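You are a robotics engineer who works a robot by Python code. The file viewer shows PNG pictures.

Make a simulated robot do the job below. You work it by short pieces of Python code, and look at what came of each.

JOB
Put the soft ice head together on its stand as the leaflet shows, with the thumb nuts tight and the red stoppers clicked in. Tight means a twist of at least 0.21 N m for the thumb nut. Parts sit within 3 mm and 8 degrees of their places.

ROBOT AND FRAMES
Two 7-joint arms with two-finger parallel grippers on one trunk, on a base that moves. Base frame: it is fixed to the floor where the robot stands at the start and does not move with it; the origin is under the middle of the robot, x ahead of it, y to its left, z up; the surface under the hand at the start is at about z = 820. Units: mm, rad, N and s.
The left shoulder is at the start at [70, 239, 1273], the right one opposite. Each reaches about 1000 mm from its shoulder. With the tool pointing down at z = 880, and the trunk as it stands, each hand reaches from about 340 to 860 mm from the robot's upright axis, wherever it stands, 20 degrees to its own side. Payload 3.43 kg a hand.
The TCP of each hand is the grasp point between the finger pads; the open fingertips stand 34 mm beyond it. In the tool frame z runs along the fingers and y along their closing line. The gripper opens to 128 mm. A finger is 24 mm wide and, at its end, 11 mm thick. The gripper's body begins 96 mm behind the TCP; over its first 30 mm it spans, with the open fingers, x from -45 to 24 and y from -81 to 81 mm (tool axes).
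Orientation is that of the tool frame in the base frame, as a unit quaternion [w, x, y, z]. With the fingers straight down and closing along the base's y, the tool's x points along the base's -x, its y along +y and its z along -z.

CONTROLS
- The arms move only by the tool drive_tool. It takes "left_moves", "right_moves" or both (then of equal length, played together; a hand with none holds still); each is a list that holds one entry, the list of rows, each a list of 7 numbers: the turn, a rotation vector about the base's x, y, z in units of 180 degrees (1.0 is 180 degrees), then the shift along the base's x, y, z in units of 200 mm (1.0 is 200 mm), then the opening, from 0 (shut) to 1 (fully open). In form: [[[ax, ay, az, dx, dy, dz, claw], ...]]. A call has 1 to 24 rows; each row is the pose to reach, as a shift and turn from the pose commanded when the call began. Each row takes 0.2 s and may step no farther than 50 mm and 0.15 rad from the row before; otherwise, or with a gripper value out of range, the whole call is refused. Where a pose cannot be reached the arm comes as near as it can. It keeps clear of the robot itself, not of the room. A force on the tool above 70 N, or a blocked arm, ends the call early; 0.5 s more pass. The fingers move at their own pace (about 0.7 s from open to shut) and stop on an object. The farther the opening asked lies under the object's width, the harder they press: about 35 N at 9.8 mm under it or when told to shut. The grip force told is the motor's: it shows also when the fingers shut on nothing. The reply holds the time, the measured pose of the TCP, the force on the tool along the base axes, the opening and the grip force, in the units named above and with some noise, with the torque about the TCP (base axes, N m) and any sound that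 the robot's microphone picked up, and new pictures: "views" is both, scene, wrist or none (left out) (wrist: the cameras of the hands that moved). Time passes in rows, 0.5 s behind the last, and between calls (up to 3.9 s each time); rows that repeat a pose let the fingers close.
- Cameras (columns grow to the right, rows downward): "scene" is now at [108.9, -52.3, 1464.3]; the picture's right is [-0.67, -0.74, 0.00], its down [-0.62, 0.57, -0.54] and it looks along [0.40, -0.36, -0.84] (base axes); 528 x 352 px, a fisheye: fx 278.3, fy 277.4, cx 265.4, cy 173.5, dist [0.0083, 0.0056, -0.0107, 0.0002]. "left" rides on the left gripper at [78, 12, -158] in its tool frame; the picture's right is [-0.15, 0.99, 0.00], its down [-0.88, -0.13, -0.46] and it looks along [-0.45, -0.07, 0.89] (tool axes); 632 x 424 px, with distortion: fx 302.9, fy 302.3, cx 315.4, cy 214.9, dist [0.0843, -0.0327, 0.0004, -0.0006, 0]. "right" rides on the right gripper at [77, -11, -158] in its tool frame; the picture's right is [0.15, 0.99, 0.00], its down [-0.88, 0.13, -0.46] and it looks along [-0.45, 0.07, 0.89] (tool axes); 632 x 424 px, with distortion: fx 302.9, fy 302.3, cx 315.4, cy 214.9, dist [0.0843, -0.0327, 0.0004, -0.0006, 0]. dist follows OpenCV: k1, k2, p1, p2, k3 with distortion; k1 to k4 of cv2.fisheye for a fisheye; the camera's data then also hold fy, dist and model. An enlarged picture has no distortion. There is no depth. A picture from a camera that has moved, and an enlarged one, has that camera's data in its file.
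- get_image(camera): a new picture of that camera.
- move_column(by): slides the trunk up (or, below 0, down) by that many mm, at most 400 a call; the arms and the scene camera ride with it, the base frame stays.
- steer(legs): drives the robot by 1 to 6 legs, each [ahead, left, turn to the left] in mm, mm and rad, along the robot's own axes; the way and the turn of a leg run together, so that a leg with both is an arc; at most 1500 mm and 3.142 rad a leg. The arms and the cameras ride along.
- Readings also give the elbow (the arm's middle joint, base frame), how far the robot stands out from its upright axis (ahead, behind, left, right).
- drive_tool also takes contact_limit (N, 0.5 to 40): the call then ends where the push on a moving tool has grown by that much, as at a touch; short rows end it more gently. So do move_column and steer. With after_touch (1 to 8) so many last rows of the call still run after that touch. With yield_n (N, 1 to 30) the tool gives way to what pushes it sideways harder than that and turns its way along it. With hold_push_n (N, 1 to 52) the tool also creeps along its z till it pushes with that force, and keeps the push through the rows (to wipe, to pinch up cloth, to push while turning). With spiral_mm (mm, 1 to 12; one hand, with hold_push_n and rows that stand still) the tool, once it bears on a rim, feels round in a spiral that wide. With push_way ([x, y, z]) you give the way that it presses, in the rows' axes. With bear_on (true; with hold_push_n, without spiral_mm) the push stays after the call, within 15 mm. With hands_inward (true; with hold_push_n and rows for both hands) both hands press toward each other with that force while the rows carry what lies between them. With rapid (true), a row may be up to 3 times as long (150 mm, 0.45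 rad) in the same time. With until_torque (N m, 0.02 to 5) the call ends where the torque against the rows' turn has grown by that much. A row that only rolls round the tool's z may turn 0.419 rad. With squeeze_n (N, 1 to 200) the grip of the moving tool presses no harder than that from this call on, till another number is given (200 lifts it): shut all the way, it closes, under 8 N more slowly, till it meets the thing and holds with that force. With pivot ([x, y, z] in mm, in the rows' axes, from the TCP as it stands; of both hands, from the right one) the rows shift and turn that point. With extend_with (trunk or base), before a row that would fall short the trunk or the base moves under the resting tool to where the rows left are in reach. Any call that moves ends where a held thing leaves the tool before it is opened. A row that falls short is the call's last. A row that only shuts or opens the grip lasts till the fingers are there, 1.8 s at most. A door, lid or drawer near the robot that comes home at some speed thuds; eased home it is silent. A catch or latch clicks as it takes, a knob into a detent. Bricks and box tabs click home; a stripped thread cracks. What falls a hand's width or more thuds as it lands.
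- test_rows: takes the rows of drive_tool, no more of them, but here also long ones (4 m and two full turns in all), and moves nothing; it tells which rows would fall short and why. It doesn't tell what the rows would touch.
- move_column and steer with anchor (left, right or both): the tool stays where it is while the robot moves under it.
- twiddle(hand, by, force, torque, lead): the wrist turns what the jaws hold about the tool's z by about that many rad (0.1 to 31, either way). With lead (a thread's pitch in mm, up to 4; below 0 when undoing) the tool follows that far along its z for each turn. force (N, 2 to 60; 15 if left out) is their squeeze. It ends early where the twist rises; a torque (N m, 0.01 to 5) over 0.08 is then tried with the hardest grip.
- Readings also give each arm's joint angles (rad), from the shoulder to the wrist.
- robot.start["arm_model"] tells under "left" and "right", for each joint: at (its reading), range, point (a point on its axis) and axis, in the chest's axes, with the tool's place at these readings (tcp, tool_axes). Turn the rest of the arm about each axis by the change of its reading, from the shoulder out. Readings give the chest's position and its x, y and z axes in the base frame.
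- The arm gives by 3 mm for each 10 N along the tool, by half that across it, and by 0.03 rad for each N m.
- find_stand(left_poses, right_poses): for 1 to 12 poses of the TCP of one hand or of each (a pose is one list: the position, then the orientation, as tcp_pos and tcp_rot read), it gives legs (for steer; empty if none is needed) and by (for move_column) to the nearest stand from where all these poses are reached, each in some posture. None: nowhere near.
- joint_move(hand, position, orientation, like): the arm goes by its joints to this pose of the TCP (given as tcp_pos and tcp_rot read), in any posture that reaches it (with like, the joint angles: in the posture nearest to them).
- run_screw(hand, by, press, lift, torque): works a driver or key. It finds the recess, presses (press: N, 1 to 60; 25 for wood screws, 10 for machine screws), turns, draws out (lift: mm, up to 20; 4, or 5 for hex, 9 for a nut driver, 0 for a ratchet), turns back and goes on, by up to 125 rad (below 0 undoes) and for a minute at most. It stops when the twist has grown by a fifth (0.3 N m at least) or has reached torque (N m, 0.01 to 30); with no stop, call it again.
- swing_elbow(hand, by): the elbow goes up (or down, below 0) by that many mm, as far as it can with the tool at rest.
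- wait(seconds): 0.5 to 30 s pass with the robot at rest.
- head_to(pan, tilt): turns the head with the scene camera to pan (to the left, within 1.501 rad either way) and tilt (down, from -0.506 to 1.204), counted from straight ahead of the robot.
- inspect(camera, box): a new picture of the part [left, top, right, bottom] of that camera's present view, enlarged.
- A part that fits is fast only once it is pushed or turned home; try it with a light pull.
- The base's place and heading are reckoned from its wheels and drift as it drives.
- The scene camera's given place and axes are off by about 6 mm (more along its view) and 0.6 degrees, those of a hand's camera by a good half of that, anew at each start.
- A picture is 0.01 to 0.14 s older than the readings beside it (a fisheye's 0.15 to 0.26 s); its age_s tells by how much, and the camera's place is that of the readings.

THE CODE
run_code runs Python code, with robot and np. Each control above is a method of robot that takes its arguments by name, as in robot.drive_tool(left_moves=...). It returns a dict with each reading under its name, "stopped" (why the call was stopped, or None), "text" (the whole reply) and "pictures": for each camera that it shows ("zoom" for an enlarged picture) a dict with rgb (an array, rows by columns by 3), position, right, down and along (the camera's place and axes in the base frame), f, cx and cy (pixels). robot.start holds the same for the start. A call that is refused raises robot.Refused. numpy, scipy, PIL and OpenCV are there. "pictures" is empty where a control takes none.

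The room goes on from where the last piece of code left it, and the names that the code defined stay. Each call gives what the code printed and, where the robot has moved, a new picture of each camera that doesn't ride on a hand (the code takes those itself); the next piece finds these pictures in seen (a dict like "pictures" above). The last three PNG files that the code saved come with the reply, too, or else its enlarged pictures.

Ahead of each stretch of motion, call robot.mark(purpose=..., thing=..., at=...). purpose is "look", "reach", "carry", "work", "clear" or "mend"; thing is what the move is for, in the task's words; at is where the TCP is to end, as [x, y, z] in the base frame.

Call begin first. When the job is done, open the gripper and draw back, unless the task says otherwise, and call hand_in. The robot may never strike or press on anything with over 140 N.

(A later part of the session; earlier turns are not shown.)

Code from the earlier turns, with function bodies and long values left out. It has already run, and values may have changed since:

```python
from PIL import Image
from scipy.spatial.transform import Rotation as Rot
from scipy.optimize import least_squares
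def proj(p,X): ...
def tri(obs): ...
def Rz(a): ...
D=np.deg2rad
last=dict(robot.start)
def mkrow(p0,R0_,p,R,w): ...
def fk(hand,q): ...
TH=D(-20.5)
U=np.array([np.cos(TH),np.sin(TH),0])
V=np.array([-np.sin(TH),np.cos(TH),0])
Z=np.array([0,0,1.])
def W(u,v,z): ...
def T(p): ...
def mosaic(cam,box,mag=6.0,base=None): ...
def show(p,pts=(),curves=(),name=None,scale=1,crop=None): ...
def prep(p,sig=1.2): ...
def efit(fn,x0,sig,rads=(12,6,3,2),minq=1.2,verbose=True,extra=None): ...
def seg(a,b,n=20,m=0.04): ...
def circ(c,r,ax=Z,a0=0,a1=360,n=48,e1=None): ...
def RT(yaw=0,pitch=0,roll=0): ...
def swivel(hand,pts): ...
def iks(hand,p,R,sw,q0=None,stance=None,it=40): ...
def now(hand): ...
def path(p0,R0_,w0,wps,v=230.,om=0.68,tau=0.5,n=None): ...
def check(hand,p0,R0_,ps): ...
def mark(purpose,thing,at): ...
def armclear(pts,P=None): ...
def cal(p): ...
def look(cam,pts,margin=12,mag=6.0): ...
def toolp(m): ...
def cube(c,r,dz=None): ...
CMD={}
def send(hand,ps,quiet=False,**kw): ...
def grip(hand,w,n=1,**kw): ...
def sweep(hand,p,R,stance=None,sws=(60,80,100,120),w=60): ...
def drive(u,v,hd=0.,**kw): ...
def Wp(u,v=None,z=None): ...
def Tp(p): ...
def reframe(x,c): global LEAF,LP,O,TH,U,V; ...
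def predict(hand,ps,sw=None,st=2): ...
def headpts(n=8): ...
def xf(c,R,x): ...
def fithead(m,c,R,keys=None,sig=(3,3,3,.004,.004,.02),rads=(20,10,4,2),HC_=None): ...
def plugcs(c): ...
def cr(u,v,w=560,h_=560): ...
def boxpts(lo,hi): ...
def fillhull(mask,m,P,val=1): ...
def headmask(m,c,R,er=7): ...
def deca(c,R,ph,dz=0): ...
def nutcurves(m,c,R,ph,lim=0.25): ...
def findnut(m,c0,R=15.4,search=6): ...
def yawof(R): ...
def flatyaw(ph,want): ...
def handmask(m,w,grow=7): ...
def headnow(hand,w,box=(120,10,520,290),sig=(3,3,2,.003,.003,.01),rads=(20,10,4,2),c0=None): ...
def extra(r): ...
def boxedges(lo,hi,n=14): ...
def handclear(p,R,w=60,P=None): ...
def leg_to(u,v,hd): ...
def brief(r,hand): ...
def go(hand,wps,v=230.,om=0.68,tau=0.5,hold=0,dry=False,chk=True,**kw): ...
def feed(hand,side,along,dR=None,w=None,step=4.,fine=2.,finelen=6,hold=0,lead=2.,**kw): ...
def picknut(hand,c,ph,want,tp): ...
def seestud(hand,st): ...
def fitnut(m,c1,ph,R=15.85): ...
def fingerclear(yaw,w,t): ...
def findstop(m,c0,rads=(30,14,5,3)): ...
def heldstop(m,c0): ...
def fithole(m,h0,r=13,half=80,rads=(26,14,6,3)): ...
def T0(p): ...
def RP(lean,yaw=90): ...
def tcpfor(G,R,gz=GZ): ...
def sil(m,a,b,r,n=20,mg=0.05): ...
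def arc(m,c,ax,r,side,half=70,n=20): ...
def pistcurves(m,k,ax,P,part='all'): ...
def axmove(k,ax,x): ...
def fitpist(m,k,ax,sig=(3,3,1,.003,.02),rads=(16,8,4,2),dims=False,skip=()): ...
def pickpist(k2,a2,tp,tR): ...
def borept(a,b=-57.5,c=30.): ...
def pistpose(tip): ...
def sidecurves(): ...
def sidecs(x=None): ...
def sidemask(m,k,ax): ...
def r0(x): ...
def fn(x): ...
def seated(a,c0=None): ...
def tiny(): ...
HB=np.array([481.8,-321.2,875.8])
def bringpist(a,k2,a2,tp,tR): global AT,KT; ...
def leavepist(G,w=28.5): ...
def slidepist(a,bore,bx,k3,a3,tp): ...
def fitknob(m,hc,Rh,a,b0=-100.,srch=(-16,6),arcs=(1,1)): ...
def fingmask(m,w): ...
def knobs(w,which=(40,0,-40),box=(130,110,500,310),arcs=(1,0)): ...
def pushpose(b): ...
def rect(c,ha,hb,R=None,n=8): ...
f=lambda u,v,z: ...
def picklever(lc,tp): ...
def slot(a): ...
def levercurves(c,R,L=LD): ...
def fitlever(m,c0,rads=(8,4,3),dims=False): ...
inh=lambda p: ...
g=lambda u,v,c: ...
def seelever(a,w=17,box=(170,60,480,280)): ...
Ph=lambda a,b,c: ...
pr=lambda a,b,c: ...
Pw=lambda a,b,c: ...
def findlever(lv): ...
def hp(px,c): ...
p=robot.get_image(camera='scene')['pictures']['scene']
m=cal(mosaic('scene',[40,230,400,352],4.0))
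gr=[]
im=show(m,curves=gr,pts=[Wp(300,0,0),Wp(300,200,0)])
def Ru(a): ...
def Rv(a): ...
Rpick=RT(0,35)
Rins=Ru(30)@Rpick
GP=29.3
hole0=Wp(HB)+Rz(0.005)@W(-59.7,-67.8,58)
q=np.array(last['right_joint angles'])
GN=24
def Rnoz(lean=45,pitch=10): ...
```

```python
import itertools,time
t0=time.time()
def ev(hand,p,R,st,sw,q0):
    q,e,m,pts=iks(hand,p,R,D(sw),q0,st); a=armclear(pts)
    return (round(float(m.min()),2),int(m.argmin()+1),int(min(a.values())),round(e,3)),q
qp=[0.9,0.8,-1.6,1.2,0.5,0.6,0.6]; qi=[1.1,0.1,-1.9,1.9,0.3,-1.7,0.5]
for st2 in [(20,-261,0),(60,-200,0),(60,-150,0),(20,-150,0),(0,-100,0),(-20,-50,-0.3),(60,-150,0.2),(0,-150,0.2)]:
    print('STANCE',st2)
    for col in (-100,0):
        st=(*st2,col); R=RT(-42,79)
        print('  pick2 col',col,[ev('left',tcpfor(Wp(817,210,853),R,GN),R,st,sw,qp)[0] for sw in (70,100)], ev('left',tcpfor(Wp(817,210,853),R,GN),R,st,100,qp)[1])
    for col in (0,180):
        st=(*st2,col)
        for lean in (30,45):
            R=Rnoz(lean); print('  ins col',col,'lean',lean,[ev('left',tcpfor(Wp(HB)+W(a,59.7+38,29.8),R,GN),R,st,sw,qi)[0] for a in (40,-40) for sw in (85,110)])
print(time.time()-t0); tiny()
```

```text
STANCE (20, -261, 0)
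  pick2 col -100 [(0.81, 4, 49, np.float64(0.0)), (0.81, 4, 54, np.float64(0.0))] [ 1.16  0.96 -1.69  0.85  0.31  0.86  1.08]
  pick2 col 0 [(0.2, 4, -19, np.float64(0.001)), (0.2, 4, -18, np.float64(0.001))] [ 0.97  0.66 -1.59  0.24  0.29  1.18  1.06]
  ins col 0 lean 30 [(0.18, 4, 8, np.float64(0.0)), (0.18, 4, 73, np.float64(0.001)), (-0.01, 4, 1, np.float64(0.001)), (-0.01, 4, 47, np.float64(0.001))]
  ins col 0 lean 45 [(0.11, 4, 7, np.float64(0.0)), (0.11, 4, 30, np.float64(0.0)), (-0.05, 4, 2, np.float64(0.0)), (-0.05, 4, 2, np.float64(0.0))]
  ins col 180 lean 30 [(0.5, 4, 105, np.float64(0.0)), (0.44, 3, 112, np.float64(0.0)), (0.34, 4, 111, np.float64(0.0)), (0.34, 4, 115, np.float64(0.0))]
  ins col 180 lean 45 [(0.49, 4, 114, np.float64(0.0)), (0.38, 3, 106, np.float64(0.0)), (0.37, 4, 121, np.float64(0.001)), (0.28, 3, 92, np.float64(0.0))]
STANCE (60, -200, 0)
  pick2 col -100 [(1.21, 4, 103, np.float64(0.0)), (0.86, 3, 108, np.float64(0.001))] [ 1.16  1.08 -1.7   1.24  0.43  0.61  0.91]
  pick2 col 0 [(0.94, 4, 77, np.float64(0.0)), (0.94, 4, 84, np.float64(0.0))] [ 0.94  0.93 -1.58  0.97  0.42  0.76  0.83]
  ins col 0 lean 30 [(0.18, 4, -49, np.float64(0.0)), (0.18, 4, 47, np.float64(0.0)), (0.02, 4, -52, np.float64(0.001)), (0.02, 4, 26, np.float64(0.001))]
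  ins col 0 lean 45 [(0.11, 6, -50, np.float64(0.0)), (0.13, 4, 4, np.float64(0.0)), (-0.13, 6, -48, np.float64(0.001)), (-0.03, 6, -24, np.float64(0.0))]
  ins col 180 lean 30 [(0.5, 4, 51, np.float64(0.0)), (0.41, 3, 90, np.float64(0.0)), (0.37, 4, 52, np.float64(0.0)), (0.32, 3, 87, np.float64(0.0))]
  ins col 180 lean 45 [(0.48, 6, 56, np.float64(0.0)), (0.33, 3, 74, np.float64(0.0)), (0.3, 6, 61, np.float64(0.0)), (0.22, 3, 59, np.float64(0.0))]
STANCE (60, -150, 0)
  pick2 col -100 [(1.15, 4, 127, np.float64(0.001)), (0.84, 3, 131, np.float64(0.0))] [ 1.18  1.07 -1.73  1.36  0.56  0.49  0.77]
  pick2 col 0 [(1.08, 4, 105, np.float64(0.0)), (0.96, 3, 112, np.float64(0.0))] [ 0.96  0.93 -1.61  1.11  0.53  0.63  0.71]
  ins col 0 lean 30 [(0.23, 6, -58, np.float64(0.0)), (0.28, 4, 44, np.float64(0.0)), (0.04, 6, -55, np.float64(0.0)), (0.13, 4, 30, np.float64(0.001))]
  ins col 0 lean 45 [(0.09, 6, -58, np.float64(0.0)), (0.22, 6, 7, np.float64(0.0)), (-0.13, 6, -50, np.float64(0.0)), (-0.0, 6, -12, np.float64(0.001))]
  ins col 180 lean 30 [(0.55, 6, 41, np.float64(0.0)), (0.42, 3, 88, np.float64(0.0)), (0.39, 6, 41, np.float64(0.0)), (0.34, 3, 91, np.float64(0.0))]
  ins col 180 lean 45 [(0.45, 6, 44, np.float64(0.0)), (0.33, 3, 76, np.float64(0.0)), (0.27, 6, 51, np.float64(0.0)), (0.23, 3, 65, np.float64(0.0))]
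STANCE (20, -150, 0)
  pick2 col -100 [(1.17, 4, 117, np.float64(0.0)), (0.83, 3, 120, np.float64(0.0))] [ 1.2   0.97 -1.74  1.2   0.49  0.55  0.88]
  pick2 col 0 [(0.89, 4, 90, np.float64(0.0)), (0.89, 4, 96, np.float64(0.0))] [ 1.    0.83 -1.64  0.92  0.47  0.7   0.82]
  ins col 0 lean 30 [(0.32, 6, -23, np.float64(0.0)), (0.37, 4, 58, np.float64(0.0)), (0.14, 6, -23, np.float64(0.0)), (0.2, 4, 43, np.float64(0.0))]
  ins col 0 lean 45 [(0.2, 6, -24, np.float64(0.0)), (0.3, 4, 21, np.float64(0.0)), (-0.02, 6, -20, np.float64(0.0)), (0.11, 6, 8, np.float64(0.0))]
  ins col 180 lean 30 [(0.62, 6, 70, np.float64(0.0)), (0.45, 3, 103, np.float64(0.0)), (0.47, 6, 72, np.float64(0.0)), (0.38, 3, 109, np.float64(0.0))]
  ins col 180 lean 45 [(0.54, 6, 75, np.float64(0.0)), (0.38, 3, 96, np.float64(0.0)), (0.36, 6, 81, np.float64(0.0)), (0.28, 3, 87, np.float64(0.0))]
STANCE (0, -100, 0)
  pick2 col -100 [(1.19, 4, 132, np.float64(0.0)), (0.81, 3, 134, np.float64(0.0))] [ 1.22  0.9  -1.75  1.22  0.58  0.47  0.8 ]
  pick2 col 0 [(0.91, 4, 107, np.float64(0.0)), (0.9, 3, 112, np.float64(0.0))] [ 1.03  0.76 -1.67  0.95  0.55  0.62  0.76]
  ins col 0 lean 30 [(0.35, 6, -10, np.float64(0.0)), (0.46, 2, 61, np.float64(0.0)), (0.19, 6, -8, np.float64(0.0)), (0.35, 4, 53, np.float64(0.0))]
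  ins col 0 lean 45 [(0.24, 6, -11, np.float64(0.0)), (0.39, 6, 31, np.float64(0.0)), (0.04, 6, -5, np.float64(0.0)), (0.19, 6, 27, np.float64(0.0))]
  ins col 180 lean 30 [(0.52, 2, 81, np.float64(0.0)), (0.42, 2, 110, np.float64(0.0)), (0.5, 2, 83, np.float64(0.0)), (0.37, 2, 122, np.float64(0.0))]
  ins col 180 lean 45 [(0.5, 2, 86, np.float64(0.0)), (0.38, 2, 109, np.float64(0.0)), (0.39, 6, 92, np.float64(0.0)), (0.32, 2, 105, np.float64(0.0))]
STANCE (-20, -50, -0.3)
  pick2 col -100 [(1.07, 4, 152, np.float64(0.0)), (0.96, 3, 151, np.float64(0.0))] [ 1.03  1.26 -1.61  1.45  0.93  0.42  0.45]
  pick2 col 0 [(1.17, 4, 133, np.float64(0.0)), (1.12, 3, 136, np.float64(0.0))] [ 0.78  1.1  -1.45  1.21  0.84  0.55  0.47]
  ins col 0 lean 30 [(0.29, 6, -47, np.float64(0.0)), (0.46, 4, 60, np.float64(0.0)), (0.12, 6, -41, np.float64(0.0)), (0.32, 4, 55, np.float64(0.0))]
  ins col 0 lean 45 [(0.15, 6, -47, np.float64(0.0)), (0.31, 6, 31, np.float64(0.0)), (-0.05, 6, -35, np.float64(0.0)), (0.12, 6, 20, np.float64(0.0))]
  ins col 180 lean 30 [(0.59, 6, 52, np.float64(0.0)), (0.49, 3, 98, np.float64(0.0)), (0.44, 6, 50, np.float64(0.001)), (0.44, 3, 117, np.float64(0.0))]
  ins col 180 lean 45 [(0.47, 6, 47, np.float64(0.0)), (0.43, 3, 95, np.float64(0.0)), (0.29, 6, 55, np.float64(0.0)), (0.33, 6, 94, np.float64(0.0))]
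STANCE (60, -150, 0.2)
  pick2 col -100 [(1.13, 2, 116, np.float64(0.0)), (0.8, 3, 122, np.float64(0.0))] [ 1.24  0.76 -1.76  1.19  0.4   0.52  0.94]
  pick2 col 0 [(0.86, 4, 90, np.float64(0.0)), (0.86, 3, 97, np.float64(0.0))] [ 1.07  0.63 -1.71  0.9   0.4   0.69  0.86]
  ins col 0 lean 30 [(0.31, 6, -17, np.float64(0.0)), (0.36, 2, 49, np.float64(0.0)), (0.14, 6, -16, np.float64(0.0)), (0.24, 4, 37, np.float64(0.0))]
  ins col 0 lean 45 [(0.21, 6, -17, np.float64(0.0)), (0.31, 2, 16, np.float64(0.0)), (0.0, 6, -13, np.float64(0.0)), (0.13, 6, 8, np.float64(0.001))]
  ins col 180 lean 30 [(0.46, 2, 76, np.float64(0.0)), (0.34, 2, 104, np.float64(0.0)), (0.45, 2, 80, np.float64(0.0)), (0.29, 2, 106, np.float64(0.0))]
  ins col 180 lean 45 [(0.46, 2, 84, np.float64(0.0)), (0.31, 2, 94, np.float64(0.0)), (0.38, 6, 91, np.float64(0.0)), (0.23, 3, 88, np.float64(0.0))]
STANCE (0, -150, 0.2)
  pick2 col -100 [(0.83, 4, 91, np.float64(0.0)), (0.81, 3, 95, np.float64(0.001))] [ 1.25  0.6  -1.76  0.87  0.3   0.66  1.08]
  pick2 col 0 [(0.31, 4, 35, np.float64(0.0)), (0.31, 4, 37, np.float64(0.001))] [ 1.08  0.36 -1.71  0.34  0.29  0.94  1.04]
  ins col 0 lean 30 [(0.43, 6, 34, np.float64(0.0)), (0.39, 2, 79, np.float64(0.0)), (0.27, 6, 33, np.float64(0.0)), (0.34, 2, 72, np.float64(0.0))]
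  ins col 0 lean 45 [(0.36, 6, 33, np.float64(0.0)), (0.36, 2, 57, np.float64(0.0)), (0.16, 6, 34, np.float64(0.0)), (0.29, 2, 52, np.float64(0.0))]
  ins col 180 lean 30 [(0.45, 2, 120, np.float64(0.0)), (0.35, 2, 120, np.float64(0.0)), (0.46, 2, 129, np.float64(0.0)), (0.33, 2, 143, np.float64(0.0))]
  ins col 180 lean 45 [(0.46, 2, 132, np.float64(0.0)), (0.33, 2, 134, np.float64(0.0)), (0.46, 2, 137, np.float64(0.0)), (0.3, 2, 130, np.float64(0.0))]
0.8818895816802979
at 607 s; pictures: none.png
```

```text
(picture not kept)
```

```python
qr=[-0.7,0.6,0.3,2.1,1.0,-0.7,0.2]
for st in [(0,-100,0,180),(-10,-90,-0.1,180),(-20,-80,-0.15,180),(-20,-60,-0.2,180)]:
    print('STANCE',st)
    for ro in (30,42):
        R=Ru(ro)@Rpick
        print('  roll',ro,[ev('right',tcpfor(hole0+U*s,R,GP),R,st,sw,qr)[0][:2] for s in(-148,-14.5) for sw in (50,80)],ev('right',tcpfor(hole0-U*148,R,GP),R,st,70,qr)[1])
    R=RT(-42,79)
    for col in(-40,20): print('  pick2 col',col,[ev('left',tcpfor(Wp(817,210,853),R,GN),R,(*st[:3],col),sw,qp)[0][:3] for sw in (70,100)])
    for lean in (30,45):
        R=Rnoz(lean); print('  ins lean',lean,[ev('left',tcpfor(Wp(HB)+W(a,59.7+38,29.8),R,GN),R,st,sw,qi)[0][:3] for a in (40,-40) for sw in (85,110)])
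    for yw in(-60,-75,-90):
        R=RT(yw,75); print('  noz0',yw,[(ev('left',tcpfor(Wp(299,-82,853),R,GN),R,st,sw,qi)[0][:3],ev('left',tcpfor(Wp(299,-82,853),R,GN),R,st,sw,qi)[1]) for sw in (60,100)],{k:int(v) for k,v in handclear(tcpfor(Wp(299,-82,853),R,GN),R,40).items()})
tiny()
```

```text
STANCE (0, -100, 0, 180)
  roll 30 [(0.17, 4), (0.17, 4), (0.3, 4), (0.3, 4)] [-0.93  0.65  0.1   2.34  0.77 -0.61  0.37]
  roll 42 [(0.3, 4), (0.2, 1), (0.42, 4), (0.42, 4)] [-0.92  0.63  0.17  2.22  1.32 -0.58 -0.02]
  pick2 col -40 [(1.04, 4, 119), (0.87, 3, 123)]
  pick2 col 20 [(0.83, 4, 100), (0.83, 4, 104)]
  ins lean 30 [(0.52, 2, 81), (0.42, 2, 110), (0.5, 2, 83), (0.37, 2, 122)]
  ins lean 45 [(0.5, 2, 86), (0.38, 2, 109), (0.39, 6, 92), (0.32, 2, 105)]
  noz0 -60 [((0.74, 4, 165), array([-0.24,  0.64, -0.91,  1.77, -0.23,  0.2 ,  0.39])), ((0.74, 4, 165), array([ 0.36,  0.74, -1.82,  1.77, -1.73, -0.61,  2.21]))] {'fing': 75, 'body': 104, 'cam': 145, 'wrist': 138}
  noz0 -75 [((0.71, 5, 109), array([-0.17,  0.63, -0.82,  1.71,  2.15, -0.48, -2.01])), ((0.19, 7, 109), array([ 0.41,  0.77, -1.73,  1.71, -2.37, -0.39,  2.81]))] {'fing': 74, 'body': 72, 'cam': 99, 'wrist': 98}
  noz0 -90 [((0.84, 5, 51), array([-0.04,  0.61, -0.83,  1.62,  2.03, -0.77, -1.9 ])), ((0.84, 3, 51), array([ 0.51,  0.75, -1.72,  1.62,  0.01,  0.46,  0.41]))] {'fing': 72, 'body': 44, 'cam': 45, 'wrist': 56}
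STANCE (-10, -90, -0.1, 180)
  roll 30 [(0.2, 4), (0.2, 4), (0.36, 4), (0.36, 4)] [-0.76  0.79 -0.04  2.32  0.74 -0.64  0.47]
  roll 42 [(0.32, 4), (0.32, 4), (0.48, 4), (0.48, 4)] [-0.77  0.76  0.04  2.19  1.28 -0.57  0.09]
  pick2 col -40 [(1.11, 4, 125), (0.91, 3, 128)]
  pick2 col 20 [(0.91, 4, 108), (0.91, 4, 112)]
  ins lean 30 [(0.59, 2, 71), (0.48, 3, 107), (0.48, 6, 72), (0.42, 3, 120)]
  ins lean 45 [(0.54, 6, 74), (0.41, 3, 105), (0.36, 6, 81), (0.34, 3, 101)]
  noz0 -60 [((0.73, 4, 165), array([-0.29,  0.64, -0.87,  1.78,  0.15,  0.2 ,  0.02])), ((0.73, 4, 165), array([ 0.32,  0.76, -1.78,  1.78, -1.68, -0.68,  2.17]))] {'fing': 75, 'body': 104, 'cam': 145, 'wrist': 138}
  noz0 -75 [((0.63, 5, 109), array([-0.24,  0.64, -0.76,  1.73,  2.23, -0.43, -2.09])), ((0.31, 7, 109), array([ 0.34,  0.8 , -1.67,  1.73, -2.25, -0.43,  2.69]))] {'fing': 74, 'body': 72, 'cam': 99, 'wrist': 98}
  noz0 -90 [((0.8, 5, 51), array([-0.11,  0.63, -0.75,  1.64,  2.06, -0.73, -1.93])), ((-0.43, 7, 51), array([ 0.44,  0.79, -1.66,  1.64, -3.02, -0.44,  3.44]))] {'fing': 72, 'body': 44, 'cam': 45, 'wrist': 56}
STANCE (-20, -80, -0.15, 180)
  roll 30 [(0.23, 4), (0.23, 4), (0.41, 4), (0.41, 4)] [-0.65  0.84 -0.12  2.29  0.77 -0.65  0.49]
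  roll 42 [(0.35, 4), (0.35, 4), (0.52, 4), (0.52, 4)] [-0.67  0.82 -0.05  2.16  1.28 -0.58  0.12]
  pick2 col -40 [(1.12, 4, 128), (0.93, 3, 130)]
  pick2 col 20 [(0.93, 4, 111), (0.93, 4, 115)]
  ins lean 30 [(0.62, 2, 71), (0.49, 3, 107), (0.49, 6, 71), (0.43, 3, 122)]
  ins lean 45 [(0.54, 6, 72), (0.42, 3, 106), (0.36, 6, 79), (0.35, 3, 102)]
  noz0 -60 [((0.08, 7, 165), array([-0.29,  0.64, -0.87,  1.78, -2.74, -0.2 ,  2.92])), ((0.73, 4, 165), array([ 0.32,  0.76, -1.79,  1.78, -1.64, -0.72,  2.15]))] {'fing': 75, 'body': 104, 'cam': 145, 'wrist': 138}
  noz0 -75 [((0.78, 4, 109), array([-0.25,  0.64, -0.75,  1.73, -0.86,  0.4 ,  1.01])), ((0.38, 7, 109), array([ 0.33,  0.81, -1.66,  1.73, -2.16, -0.45,  2.62]))] {'fing': 74, 'body': 72, 'cam': 99, 'wrist': 98}
  noz0 -90 [((0.78, 5, 51), array([-0.13,  0.63, -0.73,  1.65,  2.08, -0.7 , -1.94])), ((-0.37, 7, 51), array([ 0.42,  0.81, -1.64,  1.65, -2.93, -0.44,  3.37]))] {'fing': 72, 'body': 44, 'cam': 45, 'wrist': 56}
STANCE (-20, -60, -0.2, 180)
  roll 30 [(0.26, 4), (0.26, 4), (0.46, 4), (0.46, 4)] [-0.58  0.88 -0.14  2.25  0.87 -0.66  0.42]
  roll 42 [(0.39, 4), (0.39, 4), (0.57, 4), (0.57, 4)] [-0.59  0.86 -0.08  2.12  1.36 -0.61  0.07]
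  pick2 col -40 [(1.2, 4, 137), (0.95, 3, 139)]
  pick2 col 20 [(1.02, 4, 122), (1.01, 3, 125)]
  ins lean 30 [(0.62, 2, 64), (0.5, 3, 104), (0.47, 6, 63), (0.44, 3, 121)]
  ins lean 45 [(0.51, 6, 63), (0.43, 3, 103), (0.34, 6, 71), (0.36, 3, 101)]
  noz0 -60 [((0.49, 7, 165), array([-0.27,  0.64, -0.94,  1.79, -2.31, -0.24,  2.51])), ((0.72, 3, 164), array([ 0.34,  0.73, -1.84,  1.79, -1.56, -0.81,  2.09]))] {'fing': 75, 'body': 104, 'cam': 145, 'wrist': 138}
  noz0 -75 [((0.77, 4, 109), array([-0.25,  0.64, -0.78,  1.74, -0.75,  0.33,  0.91])), ((0.53, 7, 109), array([ 0.33,  0.8 , -1.69,  1.74, -2.01, -0.49,  2.47]))] {'fing': 74, 'body': 72, 'cam': 99, 'wrist': 98}
  noz0 -90 [((0.76, 5, 51), array([-0.15,  0.63, -0.74,  1.66,  2.1 , -0.63, -1.96])), ((-0.22, 7, 51), array([ 0.41,  0.8 , -1.65,  1.66, -2.78, -0.42,  3.22]))] {'fing': 72, 'body': 44, 'cam': 45, 'wrist': 56}
at 607 s; pictures: none.png
```

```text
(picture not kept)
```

```python
p0,R0_=CMD['right']
mark('clear','yellow lever',p0+54*Z)
KF=Wp(334,-802,841)   # middle of the knob's front face
pg=tcpfor(KF-14.5*U,Rpick,GP); hov=pg-42*Rpick[:,2]
wps=[(p0+54*Z,R0_,27,110),(p0+60*Z+W(0,-45,0),RT(88),28,180),(hov-50*Rpick[:,2]+20*Z,RT(8,32),36),(hov,Rpick,36,120)]
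ps=path(p0,R0_,27,wps,230.,0.68,0.5); print(check('right',p0,R0_,ps),len(ps)); predict('right',ps)
send('right',[(p0,R0_,27)]*2,quiet=True)
mark('reach','pin',pg)
r=go('right',wps)
mp=look('right',cube(KF,22,2)+cube(KF+125*U,12,2),margin=14)
show(mp,pts=[KF,KF-20*U,KF+123*U],name='m.png',scale=0.7); print(mp['rgb'].shape)
```

```text
every row is in reach 20
  predicted clear {'upper': 525, 'fore': 244, 'fing': 190, 'body': 181, 'cam': 271, 'wrist': 213} joint margin (0.0, 1) end q [-1.01  0.81  0.29  2.01  0.6  -0.48  0.27]
right t=612.2 tcp [ 275.8 -802.8  898.7] F [ 0.1  0.  -0.3] M [ 0.02  0.01 -0.02] w 35.9 g 0.0
   at [ 276.6 -803.2  899.1] off [-2.  -1.2 -0.3] rot mrad [1.  0.9 0.6] q [ 0.59  1.52 -2.04  2.01 -0.84 -0.67  2.31]
(685, 632, 3)
at 612 s; pictures: scene, m.png
```

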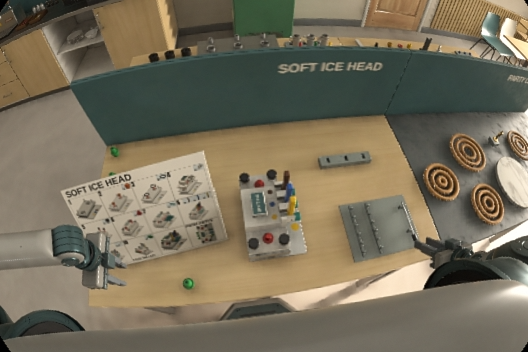

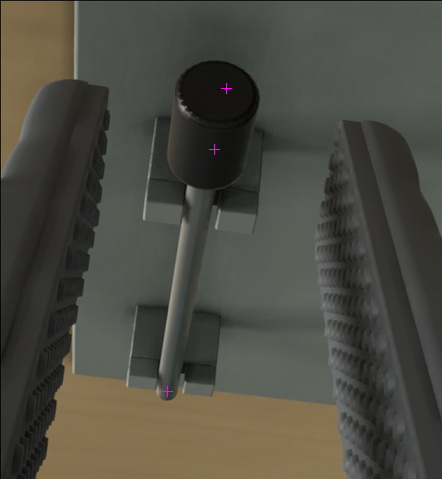

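```python
ms=look('scene',cube(Wp(385,-802,841),80,1),margin=0)
a=show(mp,scale=1.5); b=show(ms,scale=2)
a=np.clip(255*(a/255.)**0.7,0,255).astype(np.uint8)
Image.fromarray(a).save('m.png'); Image.fromarray(b).save('z.png')
```

```text
at 612 s; pictures: m.png, z.png
```

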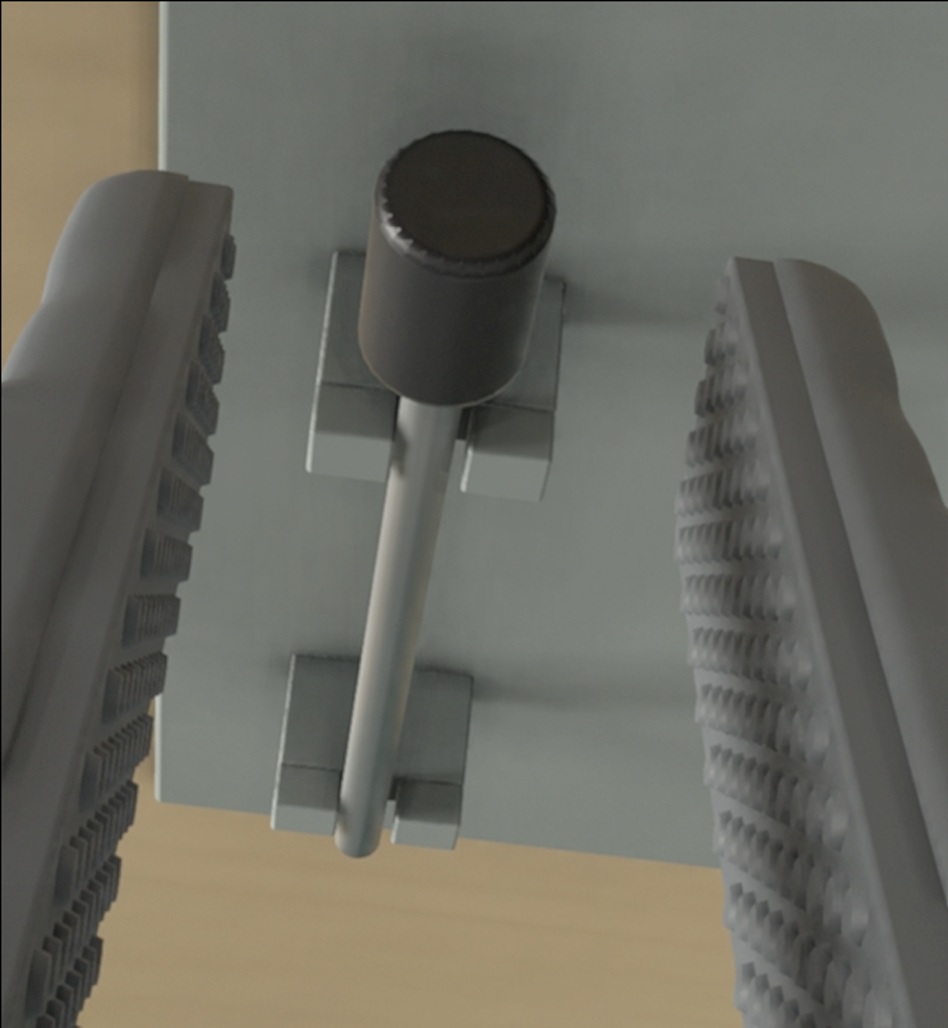

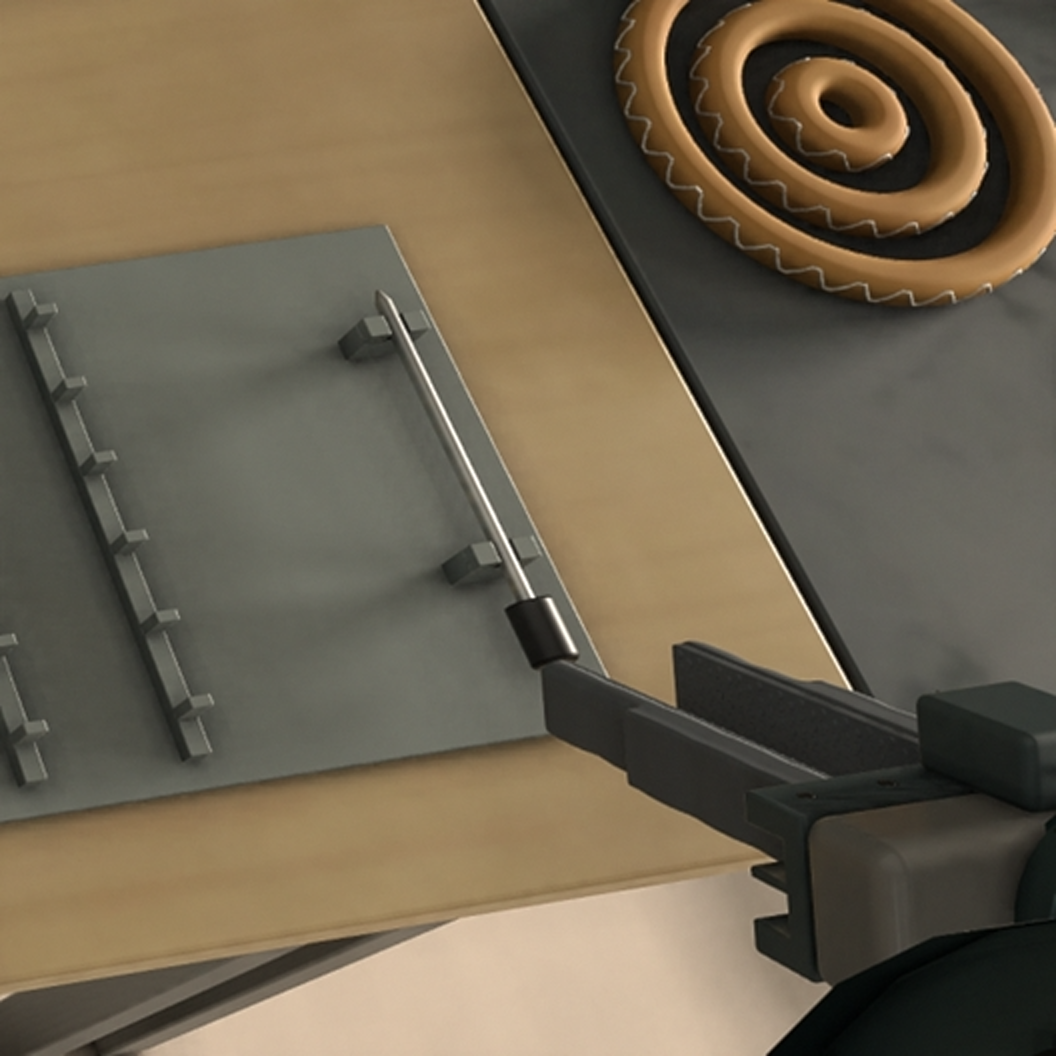

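```python
def px(x,y,s): return ((x+.5)/s-.5,(y+.5)/s-.5)
for nm,w_,s_ in [('tray corner',(157,800),(388,226)),('near top farleft',(541,498),(470,544)),('near top nearleft',(551,461),(479,568)),('near base',(565,284),(452,585)),('far base',(473,677),(348,361)),('far top nearleft',(459,821),(371,339))]:
    X,res=tri([(mp,*px(*w_,1.5)),(ms,*px(*s_,2))]); print(nm,Tp(X),res)
tp,tR=toolp(mp)
for nm,t_,s_ in [('L lead',(-12,18+11,35.3),(546,662)),('L trail',(12,29,35.3),(547,733)),('R lead',(-12,-18,35.3),(674,645))]:
    print(nm,(proj(ms,tp+tR@t_)+.5)*2-.5,s_)
def pincurves(m,c,d,P,knob=True,tip=False,s0=4,s1=112):
    o=sil(m,c+d*s0,c+d*s1,P['r'],40,0.0)
    if knob:
        o+=sil(m,c-d*(P['kl']-1.5),c-d*1.5,P['kr'],10,0.05)+[arc(m,c-d*0.5,d,P['kr']-.15,1,50,14),arc(m,c-d*(P['kl']-.6),d,P['kr']-.3,-1,60,16)]
    return o
def fn(x):
    c=KF+W(*x[:3]); d=Rot.from_rotvec(x[3]*Z+x[4]*V).as_matrix()@U; P=dict(r=3+x[5],kr=8+x[6],kl=20+x[7])
    return [(mp,k) for k in pincurves(mp,c,d,P,s0=25)]+[(ms,k) for k in pincurves(ms,c,d,P)]
prep(mp); prep(ms)
x=efit(fn,np.array([-4,-1.5,0,0,0,0,0,0]),[4,3,3,.01,.002,.3,1,1.5],rads=(16,8,4,2),minq=0.7); print(x,efit.sd,efit.per)
c=KF+W(*x[:3]); print('knob front',Tp(c))
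a=show(mp,curves=[k[1] for k in fn(x) if k[0] is mp],scale=1.2); b=show(ms,curves=[k[1] for k in fn(x) if k[0] is ms],scale=3,crop=(450,380,950,1080))
Image.fromarray(a).save('m.png'); Image.fromarray(b).save('z.png')
```

```text
tray corner [ 491.83 -830.25  823.32] [0.8 0.8]
near top farleft [ 358.06 -790.17  844.  ] [0.79 0.79]
near top nearleft [ 349.51 -789.83  844.3 ] [1.4 1.4]
near base [ 350.02 -790.28  823.25] [0.87 0.87]
far base [ 438.91 -789.63  823.75] [0.8 0.8]
far top nearleft [ 439.01 -789.44  844.06] [1.07 1.07]
L lead [544.61 662.34] (546, 662)
L trail [550.58 732.59] (547, 733)
R lead [676.13 642.09] (674, 645)
edges 146 of 260 median px 0.23
[ 1.82 -1.25 -1.73  0.01 -0.    0.09  0.07  0.53] [0.22 0.04 0.14 0.   0.   0.03 0.05 0.29] [(30, 40), (25, 40), (3, 10), (7, 10), (2, 14), (1, 16), (15, 40), (35, 40), (9, 10), (4, 10), (10, 14), (5, 16)]
knob front [ 335.82 -803.25  839.27]
at 612 s; pictures: m.png, z.png
```

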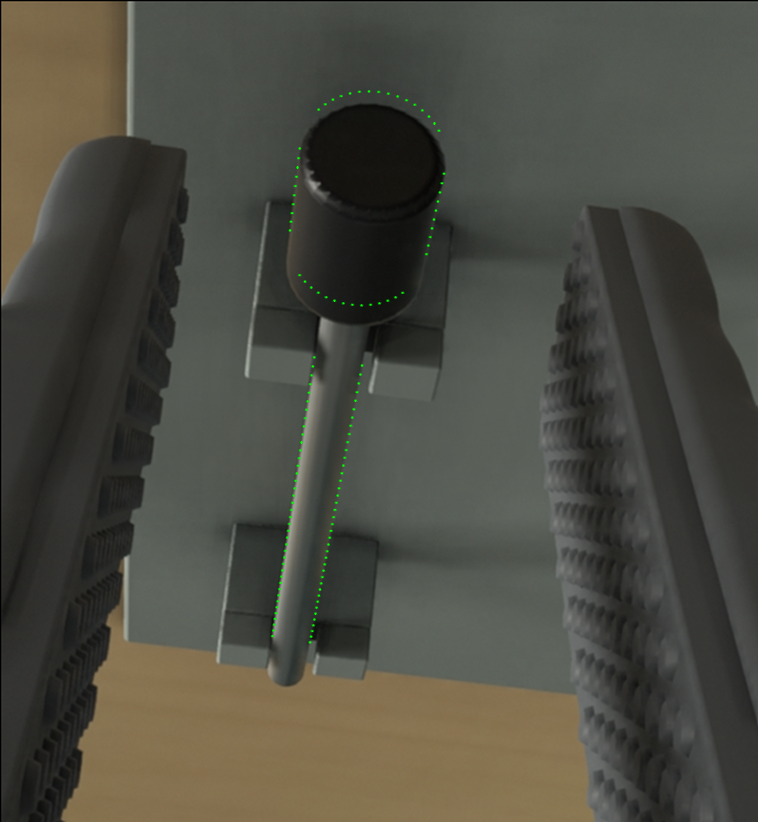

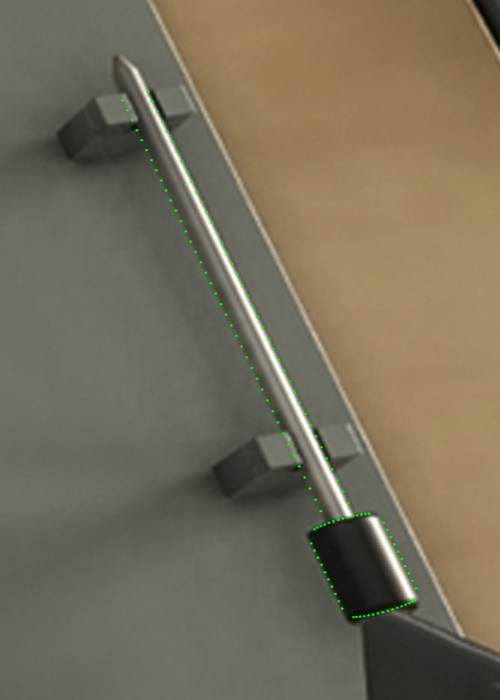

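```python
cor=[((157,800),(388,226)),((541,498),(470,544)),((551,461),(479,568)),((565,284),(452,585)),((473,677),(348,361)),((459,821),(371,339))]
def shifted(m,a,b):
    q=dict(m); q['position']=np.array(m['position'])+a*np.array(m['right'])+b*np.array(m['down']); return q
def res(x):
    q=shifted(ms,*x); o=[]
    for i,(w_,s_) in enumerate(cor):
        X,rs=tri([(mp,*px(*w_,1.5)),(q,*px(*s_,2))]); o.append(rs.sum())
        if i in(0,3,4): o.append((X[2]-823)*0.7)
    return o
s_=least_squares(res,[0.5,0.5]); print(s_.x,np.round(s_.fun,2))
ms2=shifted(ms,*s_.x)
def fn(x):
    c=KF+W(*x[:3]); d=Rot.from_rotvec(x[3]*Z+x[4]*V).as_matrix()@U; P=dict(r=3+x[5],kr=8+x[6],kl=20+x[7])
    return [(mp,k) for k in pincurves(mp,c,d,P,s0=25)]+[(ms2,k) for i,k in enumerate(pincurves(ms2,c,d,P)) if i!=0]
for z0 in(0,2):
    x=efit(fn,np.array([0,-1.5,z0,0,0,-.3,0,0]),[4,3,3,.01,.002,.3,1,1.5],rads=(16,8,4,2),minq=0.7); print(x*[1,1,1,1e3,1e3,1,1,1],efit.per)
c=KF+W(*x[:3]); print('knob front',Tp(c))
a=show(mp,curves=[k[1] for k in fn(x) if k[0] is mp],scale=1.2); b=show(ms2,curves=[k[1] for k in fn(x) if k[0] is ms2],pts=[c+123*U],scale=3,crop=(450,380,950,1080))
Image.fromarray(a).save('m.png'); Image.fromarray(b).save('z.png')
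```

```text
[ 0.22 -2.52] [ 0.09 -0.1   0.4   0.81  0.31 -0.14  0.29  0.27  0.29]
edges 136 of 220 median px 0.21
[ 3.72 -1.38 -0.08  9.29 -2.03  0.06 -0.07  2.3 ] [(28, 40), (24, 40), (2, 10), (8, 10), (4, 14), (6, 16), (32, 40), (9, 10), (8, 10), (11, 14), (4, 16)]
edges 144 of 220 median px 0.19
[ 3.71 -1.39 -0.07  9.39 -1.81  0.06 -0.08  2.32] [(28, 40), (26, 40), (2, 10), (8, 10), (10, 14), (8, 16), (29, 40), (10, 10), (7, 10), (13, 14), (3, 16)]
knob front [ 337.71 -803.39  840.93]
at 612 s; pictures: m.png, z.png
```

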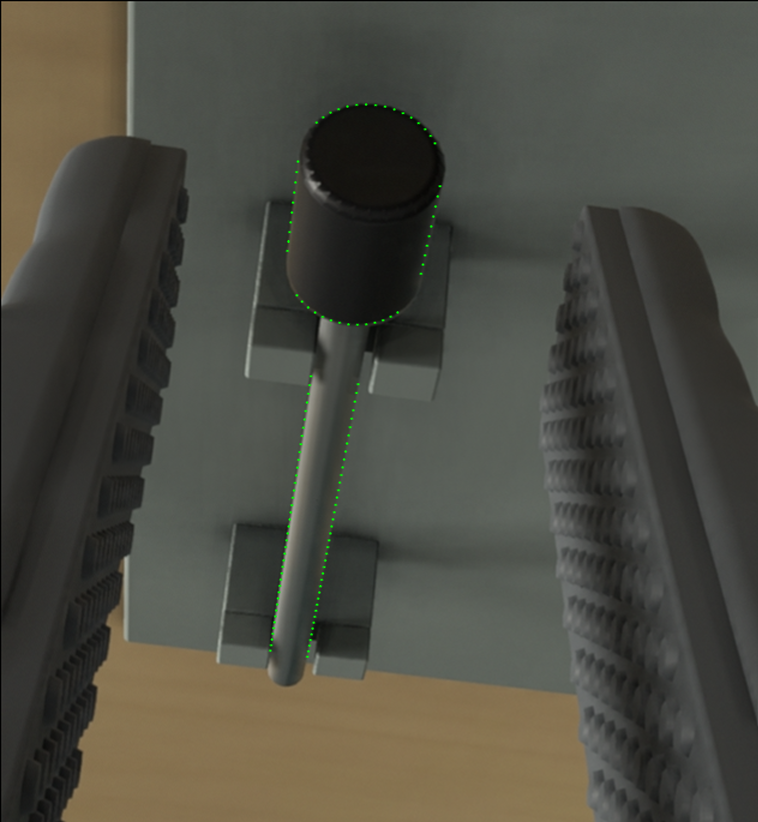

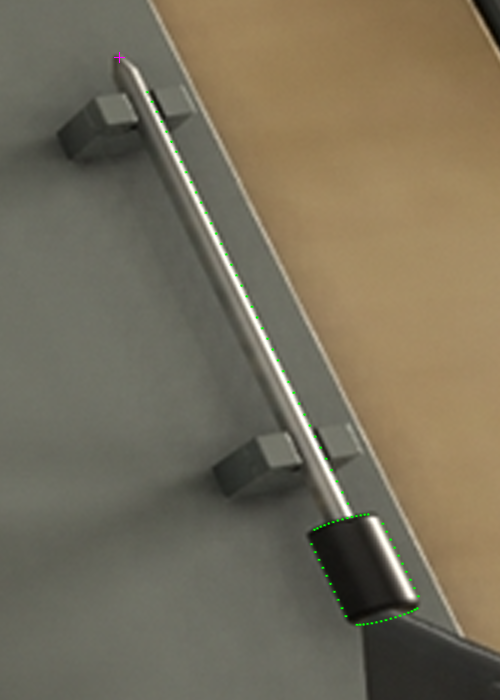

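```python
GP=27.3; SK=15.9
d=Rz(0.007)@U
Rg=Rz(0.007)@Rpick
tgt=tcpfor(c-SK*d+0.1*V,Rg,GP); p0,R0_=CMD['right']; dl=tgt-tp
Rc_=Rg@tR.T@R0_
print(T(dl),tR.T@dl)
lat=dl-tR[:,2]*(dl@tR[:,2])
ps=path(p0,R0_,36,[(p0+lat+tR[:,2]*10,Rc_,30,60),(p0+dl,Rc_,28,80)],tau=0.3)
r=send('right',ps)
mp2=look('right',cube(KF,22,2)+cube(KF+125*U,12,2),margin=14); tp2,tR2=toolp(mp2); prep(mp2)
def fn2(x):
    cc=c+W(*x[:3]); dd=Rot.from_rotvec(x[3]*Z+x[4]*V).as_matrix()@U; P=dict(r=3.05,kr=7.95,kl=22.3)
    return [(mp2,k) for k in pincurves(mp2,cc,dd,P,s0=45)]
x=efit(fn2,np.array([0,0,0,.007,0]),[2,2,1,.01,.002],rads=(16,8,4,2),minq=0.7); print(x*[1,1,1,1e3,1e3],efit.per)
c2=c+W(*x[:3]); print('knob front',Tp(c2),'in tool',tR2.T@(c2-tp2),'wanted',Rg.T@(c-tgt))
a=show(mp2,curves=[k[1] for k in fn2(x)],scale=1.2); Image.fromarray(np.clip(255*(a/255.)**0.7,0,255).astype(np.uint8)).save('m.png')
```

```text
[ 29.58  -0.35 -35.79] [-3.74 -0.41 46.28]
right t=613.8 tcp [ 306.7 -802.7  863.5] F [ 0.8  0.4 -0.2] M [-0.02  0.02 -0.01] w 28.0 g 0.1
edges 85 of 130 median px 0.13
[-0.39 -1.05 -0.02  5.96  0.06] [(32, 40), (31, 40), (0, 10), (3, 10), (6, 14), (13, 16)]
knob front [ 337.33 -804.44  840.91] in tool [-12.54  -0.14  35.86] wanted [-13.02  -0.1   36.42]
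at 614 s; pictures: scene, m.png
```

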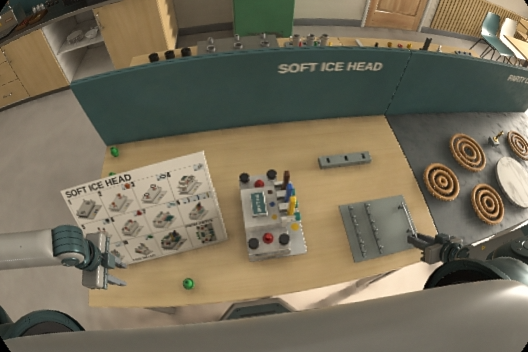

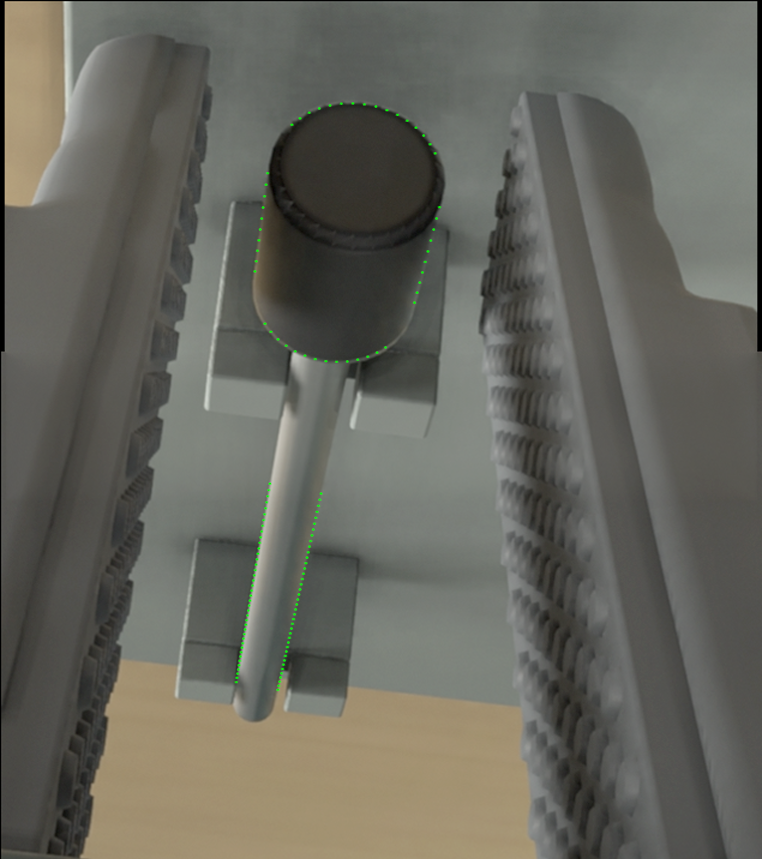

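```python
PK=tR2.T@(c2-tp2); PD=tR2.T@(Rot.from_rotvec(x[3]*Z+x[4]*V).as_matrix()@U); print(PK,PD)
r=grip('right',2)
mp3=look('right',cube(KF,22,2)+cube(KF+125*U,12,2),margin=14)
p0,R0_=CMD['right']
mark('carry','pin',tcpfor(hole0-15*U,Ru(40)@Rpick,GP))
if 13<r['right_gripper_width']<17.5:
    r=go('right',[(p0+45*Z,R0_,2,100)])
    tp4,tR4=now('right')
    mp4=look('right',cube(tp4+tR4@PK,22,2)+cube(tp4+tR4@(PK+125*PD),12,2),margin=14)
    ims=[]
    for m_ in(mp3,mp4):
        t_,R_=toolp(m_); a=show(m_,curves=pincurves(m_,t_+R_@PK,R_@PD,dict(r=3.05,kr=7.95,kl=22.3),s0=25,s1=118)+[circ(t_+R_@(PK+118*PD),3,R_@PD)],scale=1.1); ims.append(np.clip(255*(a/255.)**0.7,0,255).astype(np.uint8))
    hh=min(i.shape[0] for i in ims); Image.fromarray(np.hstack([i[:hh] for i in ims])).save('m.png')
```

```text
[-12.54  -0.14  35.86] [-0.82  0.    0.57]
right t=614.4 tcp [ 306.8 -802.9  863.7] F [-0.1  0.9 -0.3] M [-0.02  0.02 -0.01] w 14.6 g 34.7
right t=616.0 tcp [ 305.8 -804.3  909.3] F [ 0.2 -0.6 -0.4] M [-0.03  0.01 -0.01] w 14.6 g 35.4
   at [ 305.6 -804.6  909.2] off [-2.1 -2.   0.7] rot mrad [ 0.   4.9 -4.5] q [ 0.63  1.54 -1.98  2.02 -0.72 -0.61  2.2 ]
at 616 s; pictures: scene, m.png
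```

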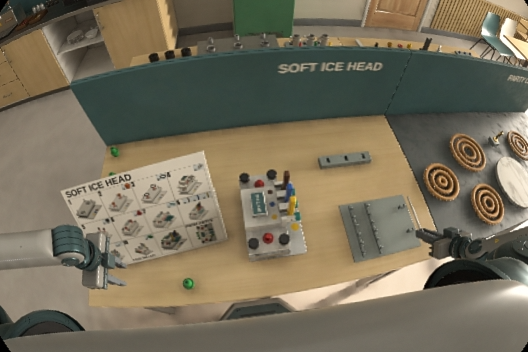

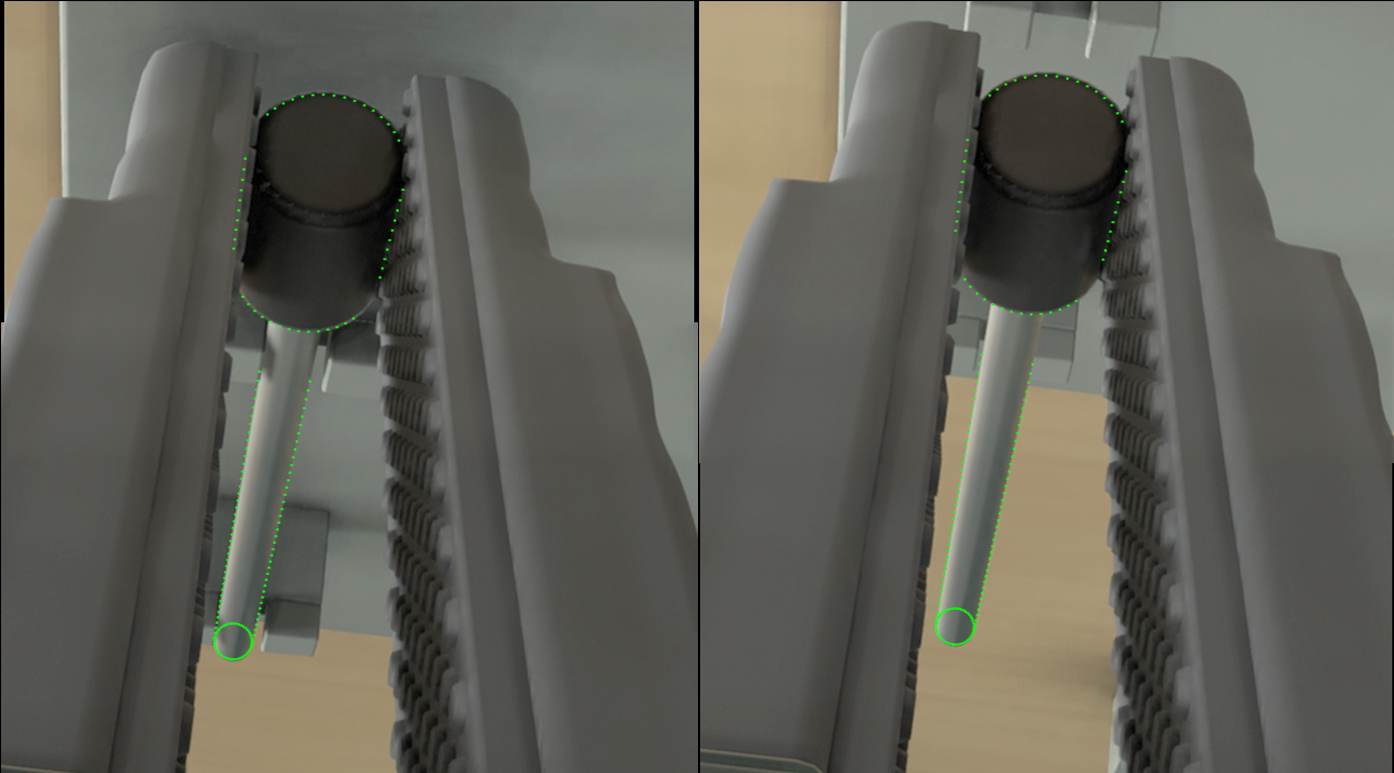

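```python
r=drive(-15,-85,-0.12)
ms=look('scene',Wp(HB)+boxpts((-130,-105,-10),(130,65,90))@Rz(TH).T,margin=2)
hc,Rh,cs=fithead(ms,Wp(HB),Rz(TH+0.005),sig=(6,6,0.5,.001,.001,.015),rads=(24,12,5,2))
print(Tp(ms['position']))
show(ms,curves=cs,name='m.png',scale=1.3)
```

```text
base [ -9.86 -85.48   0.  ] -6.4661215962643945 None
left t=618.0 tcp [324.8 244.4 938.7] F [-0.1 -0.6  0.1] M [-0.03 -0.01  0.  ] w 39.5 g 0.0
right t=618.0 tcp [ 213.2 -654.3  909.2] F [ 1.2 -1.2 -1.2] M [-0.03  0.03 -0.02] w 14.6 g 34.9
edges 201 of 392 median px 0.17
head [ 483.88 -320.07  876.03] yaw 0.37 tilt mrad [-0.77 -0.29] sd [0.24 0.16 0.42 0.96 0.86 1.32]
[ 112.59 -107.47 1636.98]
at 618 s; pictures: scene, m.png
```

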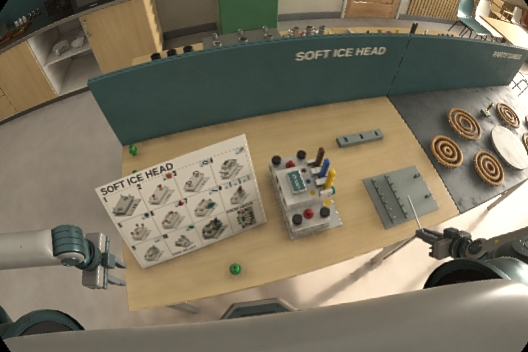

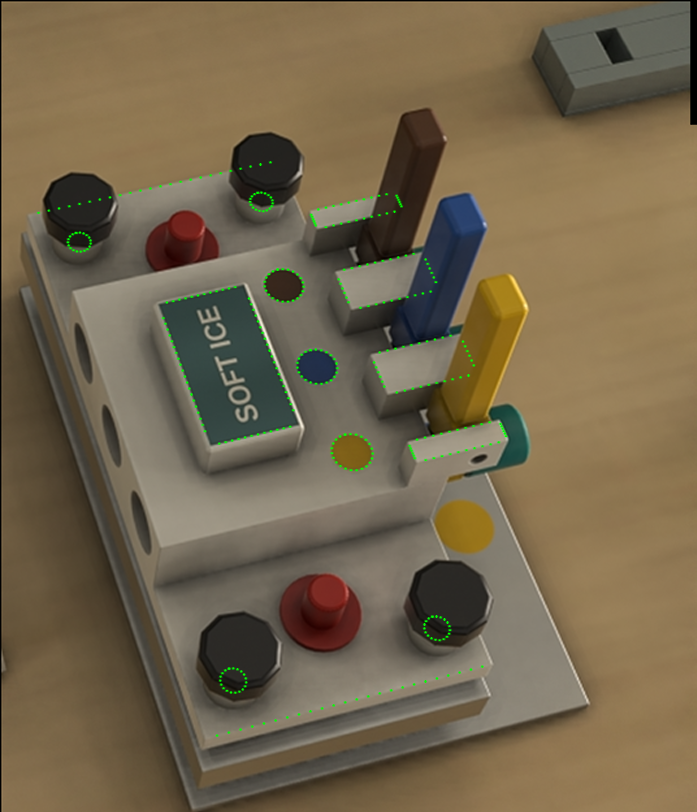

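```python
reframe([2.1,1.1,0.001],Wp(HB))
Rhd=Rz(TH+0.005); hole0=Wp(HB)+Rhd@[-59.7,-67.8,58]; A_=Rhd[:,0]
def align(R,d,t):
    a=R@d; w=np.cross(a,t); return Rot.from_rotvec(w/max(np.linalg.norm(w),1e-12)*np.arcsin(np.linalg.norm(w))).as_matrix()@R
Rins=align(Ru(40)@RT(0,35),PD,A_); PL=123.5
def pinpose(s,R=None): 
    R=Rins if R is None else R
    return hole0+A_*(s-PL)-R@PK
p0,R0_=CMD['right']
wps=[(pinpose(-40)+W(0,-90,8),Ru(30)@RT(0,35),2),(pinpose(-22)+W(0,-8,3),Rins,2,160),(pinpose(-8),Rins,2,60)]
ps=go('right',wps,dry=True)
print(np.array([np.r_[Tp(p),Tp(p+R@(PK+PL*PD))] for p,R,w in ps]).round(0))
ps2=[(pinpose(s),Rins,2) for s in(-8,30,60,90,124)]
print(robot.test_rows(right_moves=[[mkrow(p0,R0_,*x) for x in ps[::2]+ps2]])['text'])
for sw in (80,110,140): predict('right',ps+ps2,sw)
tiny()
```

```text
11 rows: every row is in reach
[[ 211. -646.  912.  365. -661.  890.]
 [ 213. -624.  919.  367. -635.  896.]
 [ 217. -590.  930.  372. -595.  907.]
 [ 222. -551.  941.  376. -550.  920.]
 [ 226. -514.  951.  381. -507.  931.]
 [ 232. -480.  956.  386. -469.  937.]
 [ 238. -450.  956.  392. -436.  938.]
 [ 245. -426.  954.  400. -411.  937.]
 [ 253. -411.  953.  407. -396.  935.]
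 [ 258. -405.  951.  412. -391.  934.]
 [ 260. -404.  951.  414. -389.  934.]]
every row is in reach
  predicted clear {'upper': 609, 'fore': 380, 'fing': 185, 'body': 287, 'cam': 338, 'wrist': 314} joint margin (0.18, 1) end q [-0.1   1.05 -0.61  2.04  0.99 -0.4   0.67]
  predicted clear {'upper': 606, 'fore': 380, 'fing': 185, 'body': 287, 'cam': 338, 'wrist': 314} joint margin (0.02, 1) end q [ 0.77  1.21 -1.77  2.04 -0.52 -0.22  2.43]
  predicted clear {'upper': 580, 'fore': 380, 'fing': 185, 'body': 287, 'cam': 338, 'wrist': 314} joint margin (-0.28, 3) end q [ 1.44  0.96 -2.71  2.04 -1.12 -0.61  3.27]
at 618 s; pictures: scene, none.png
```

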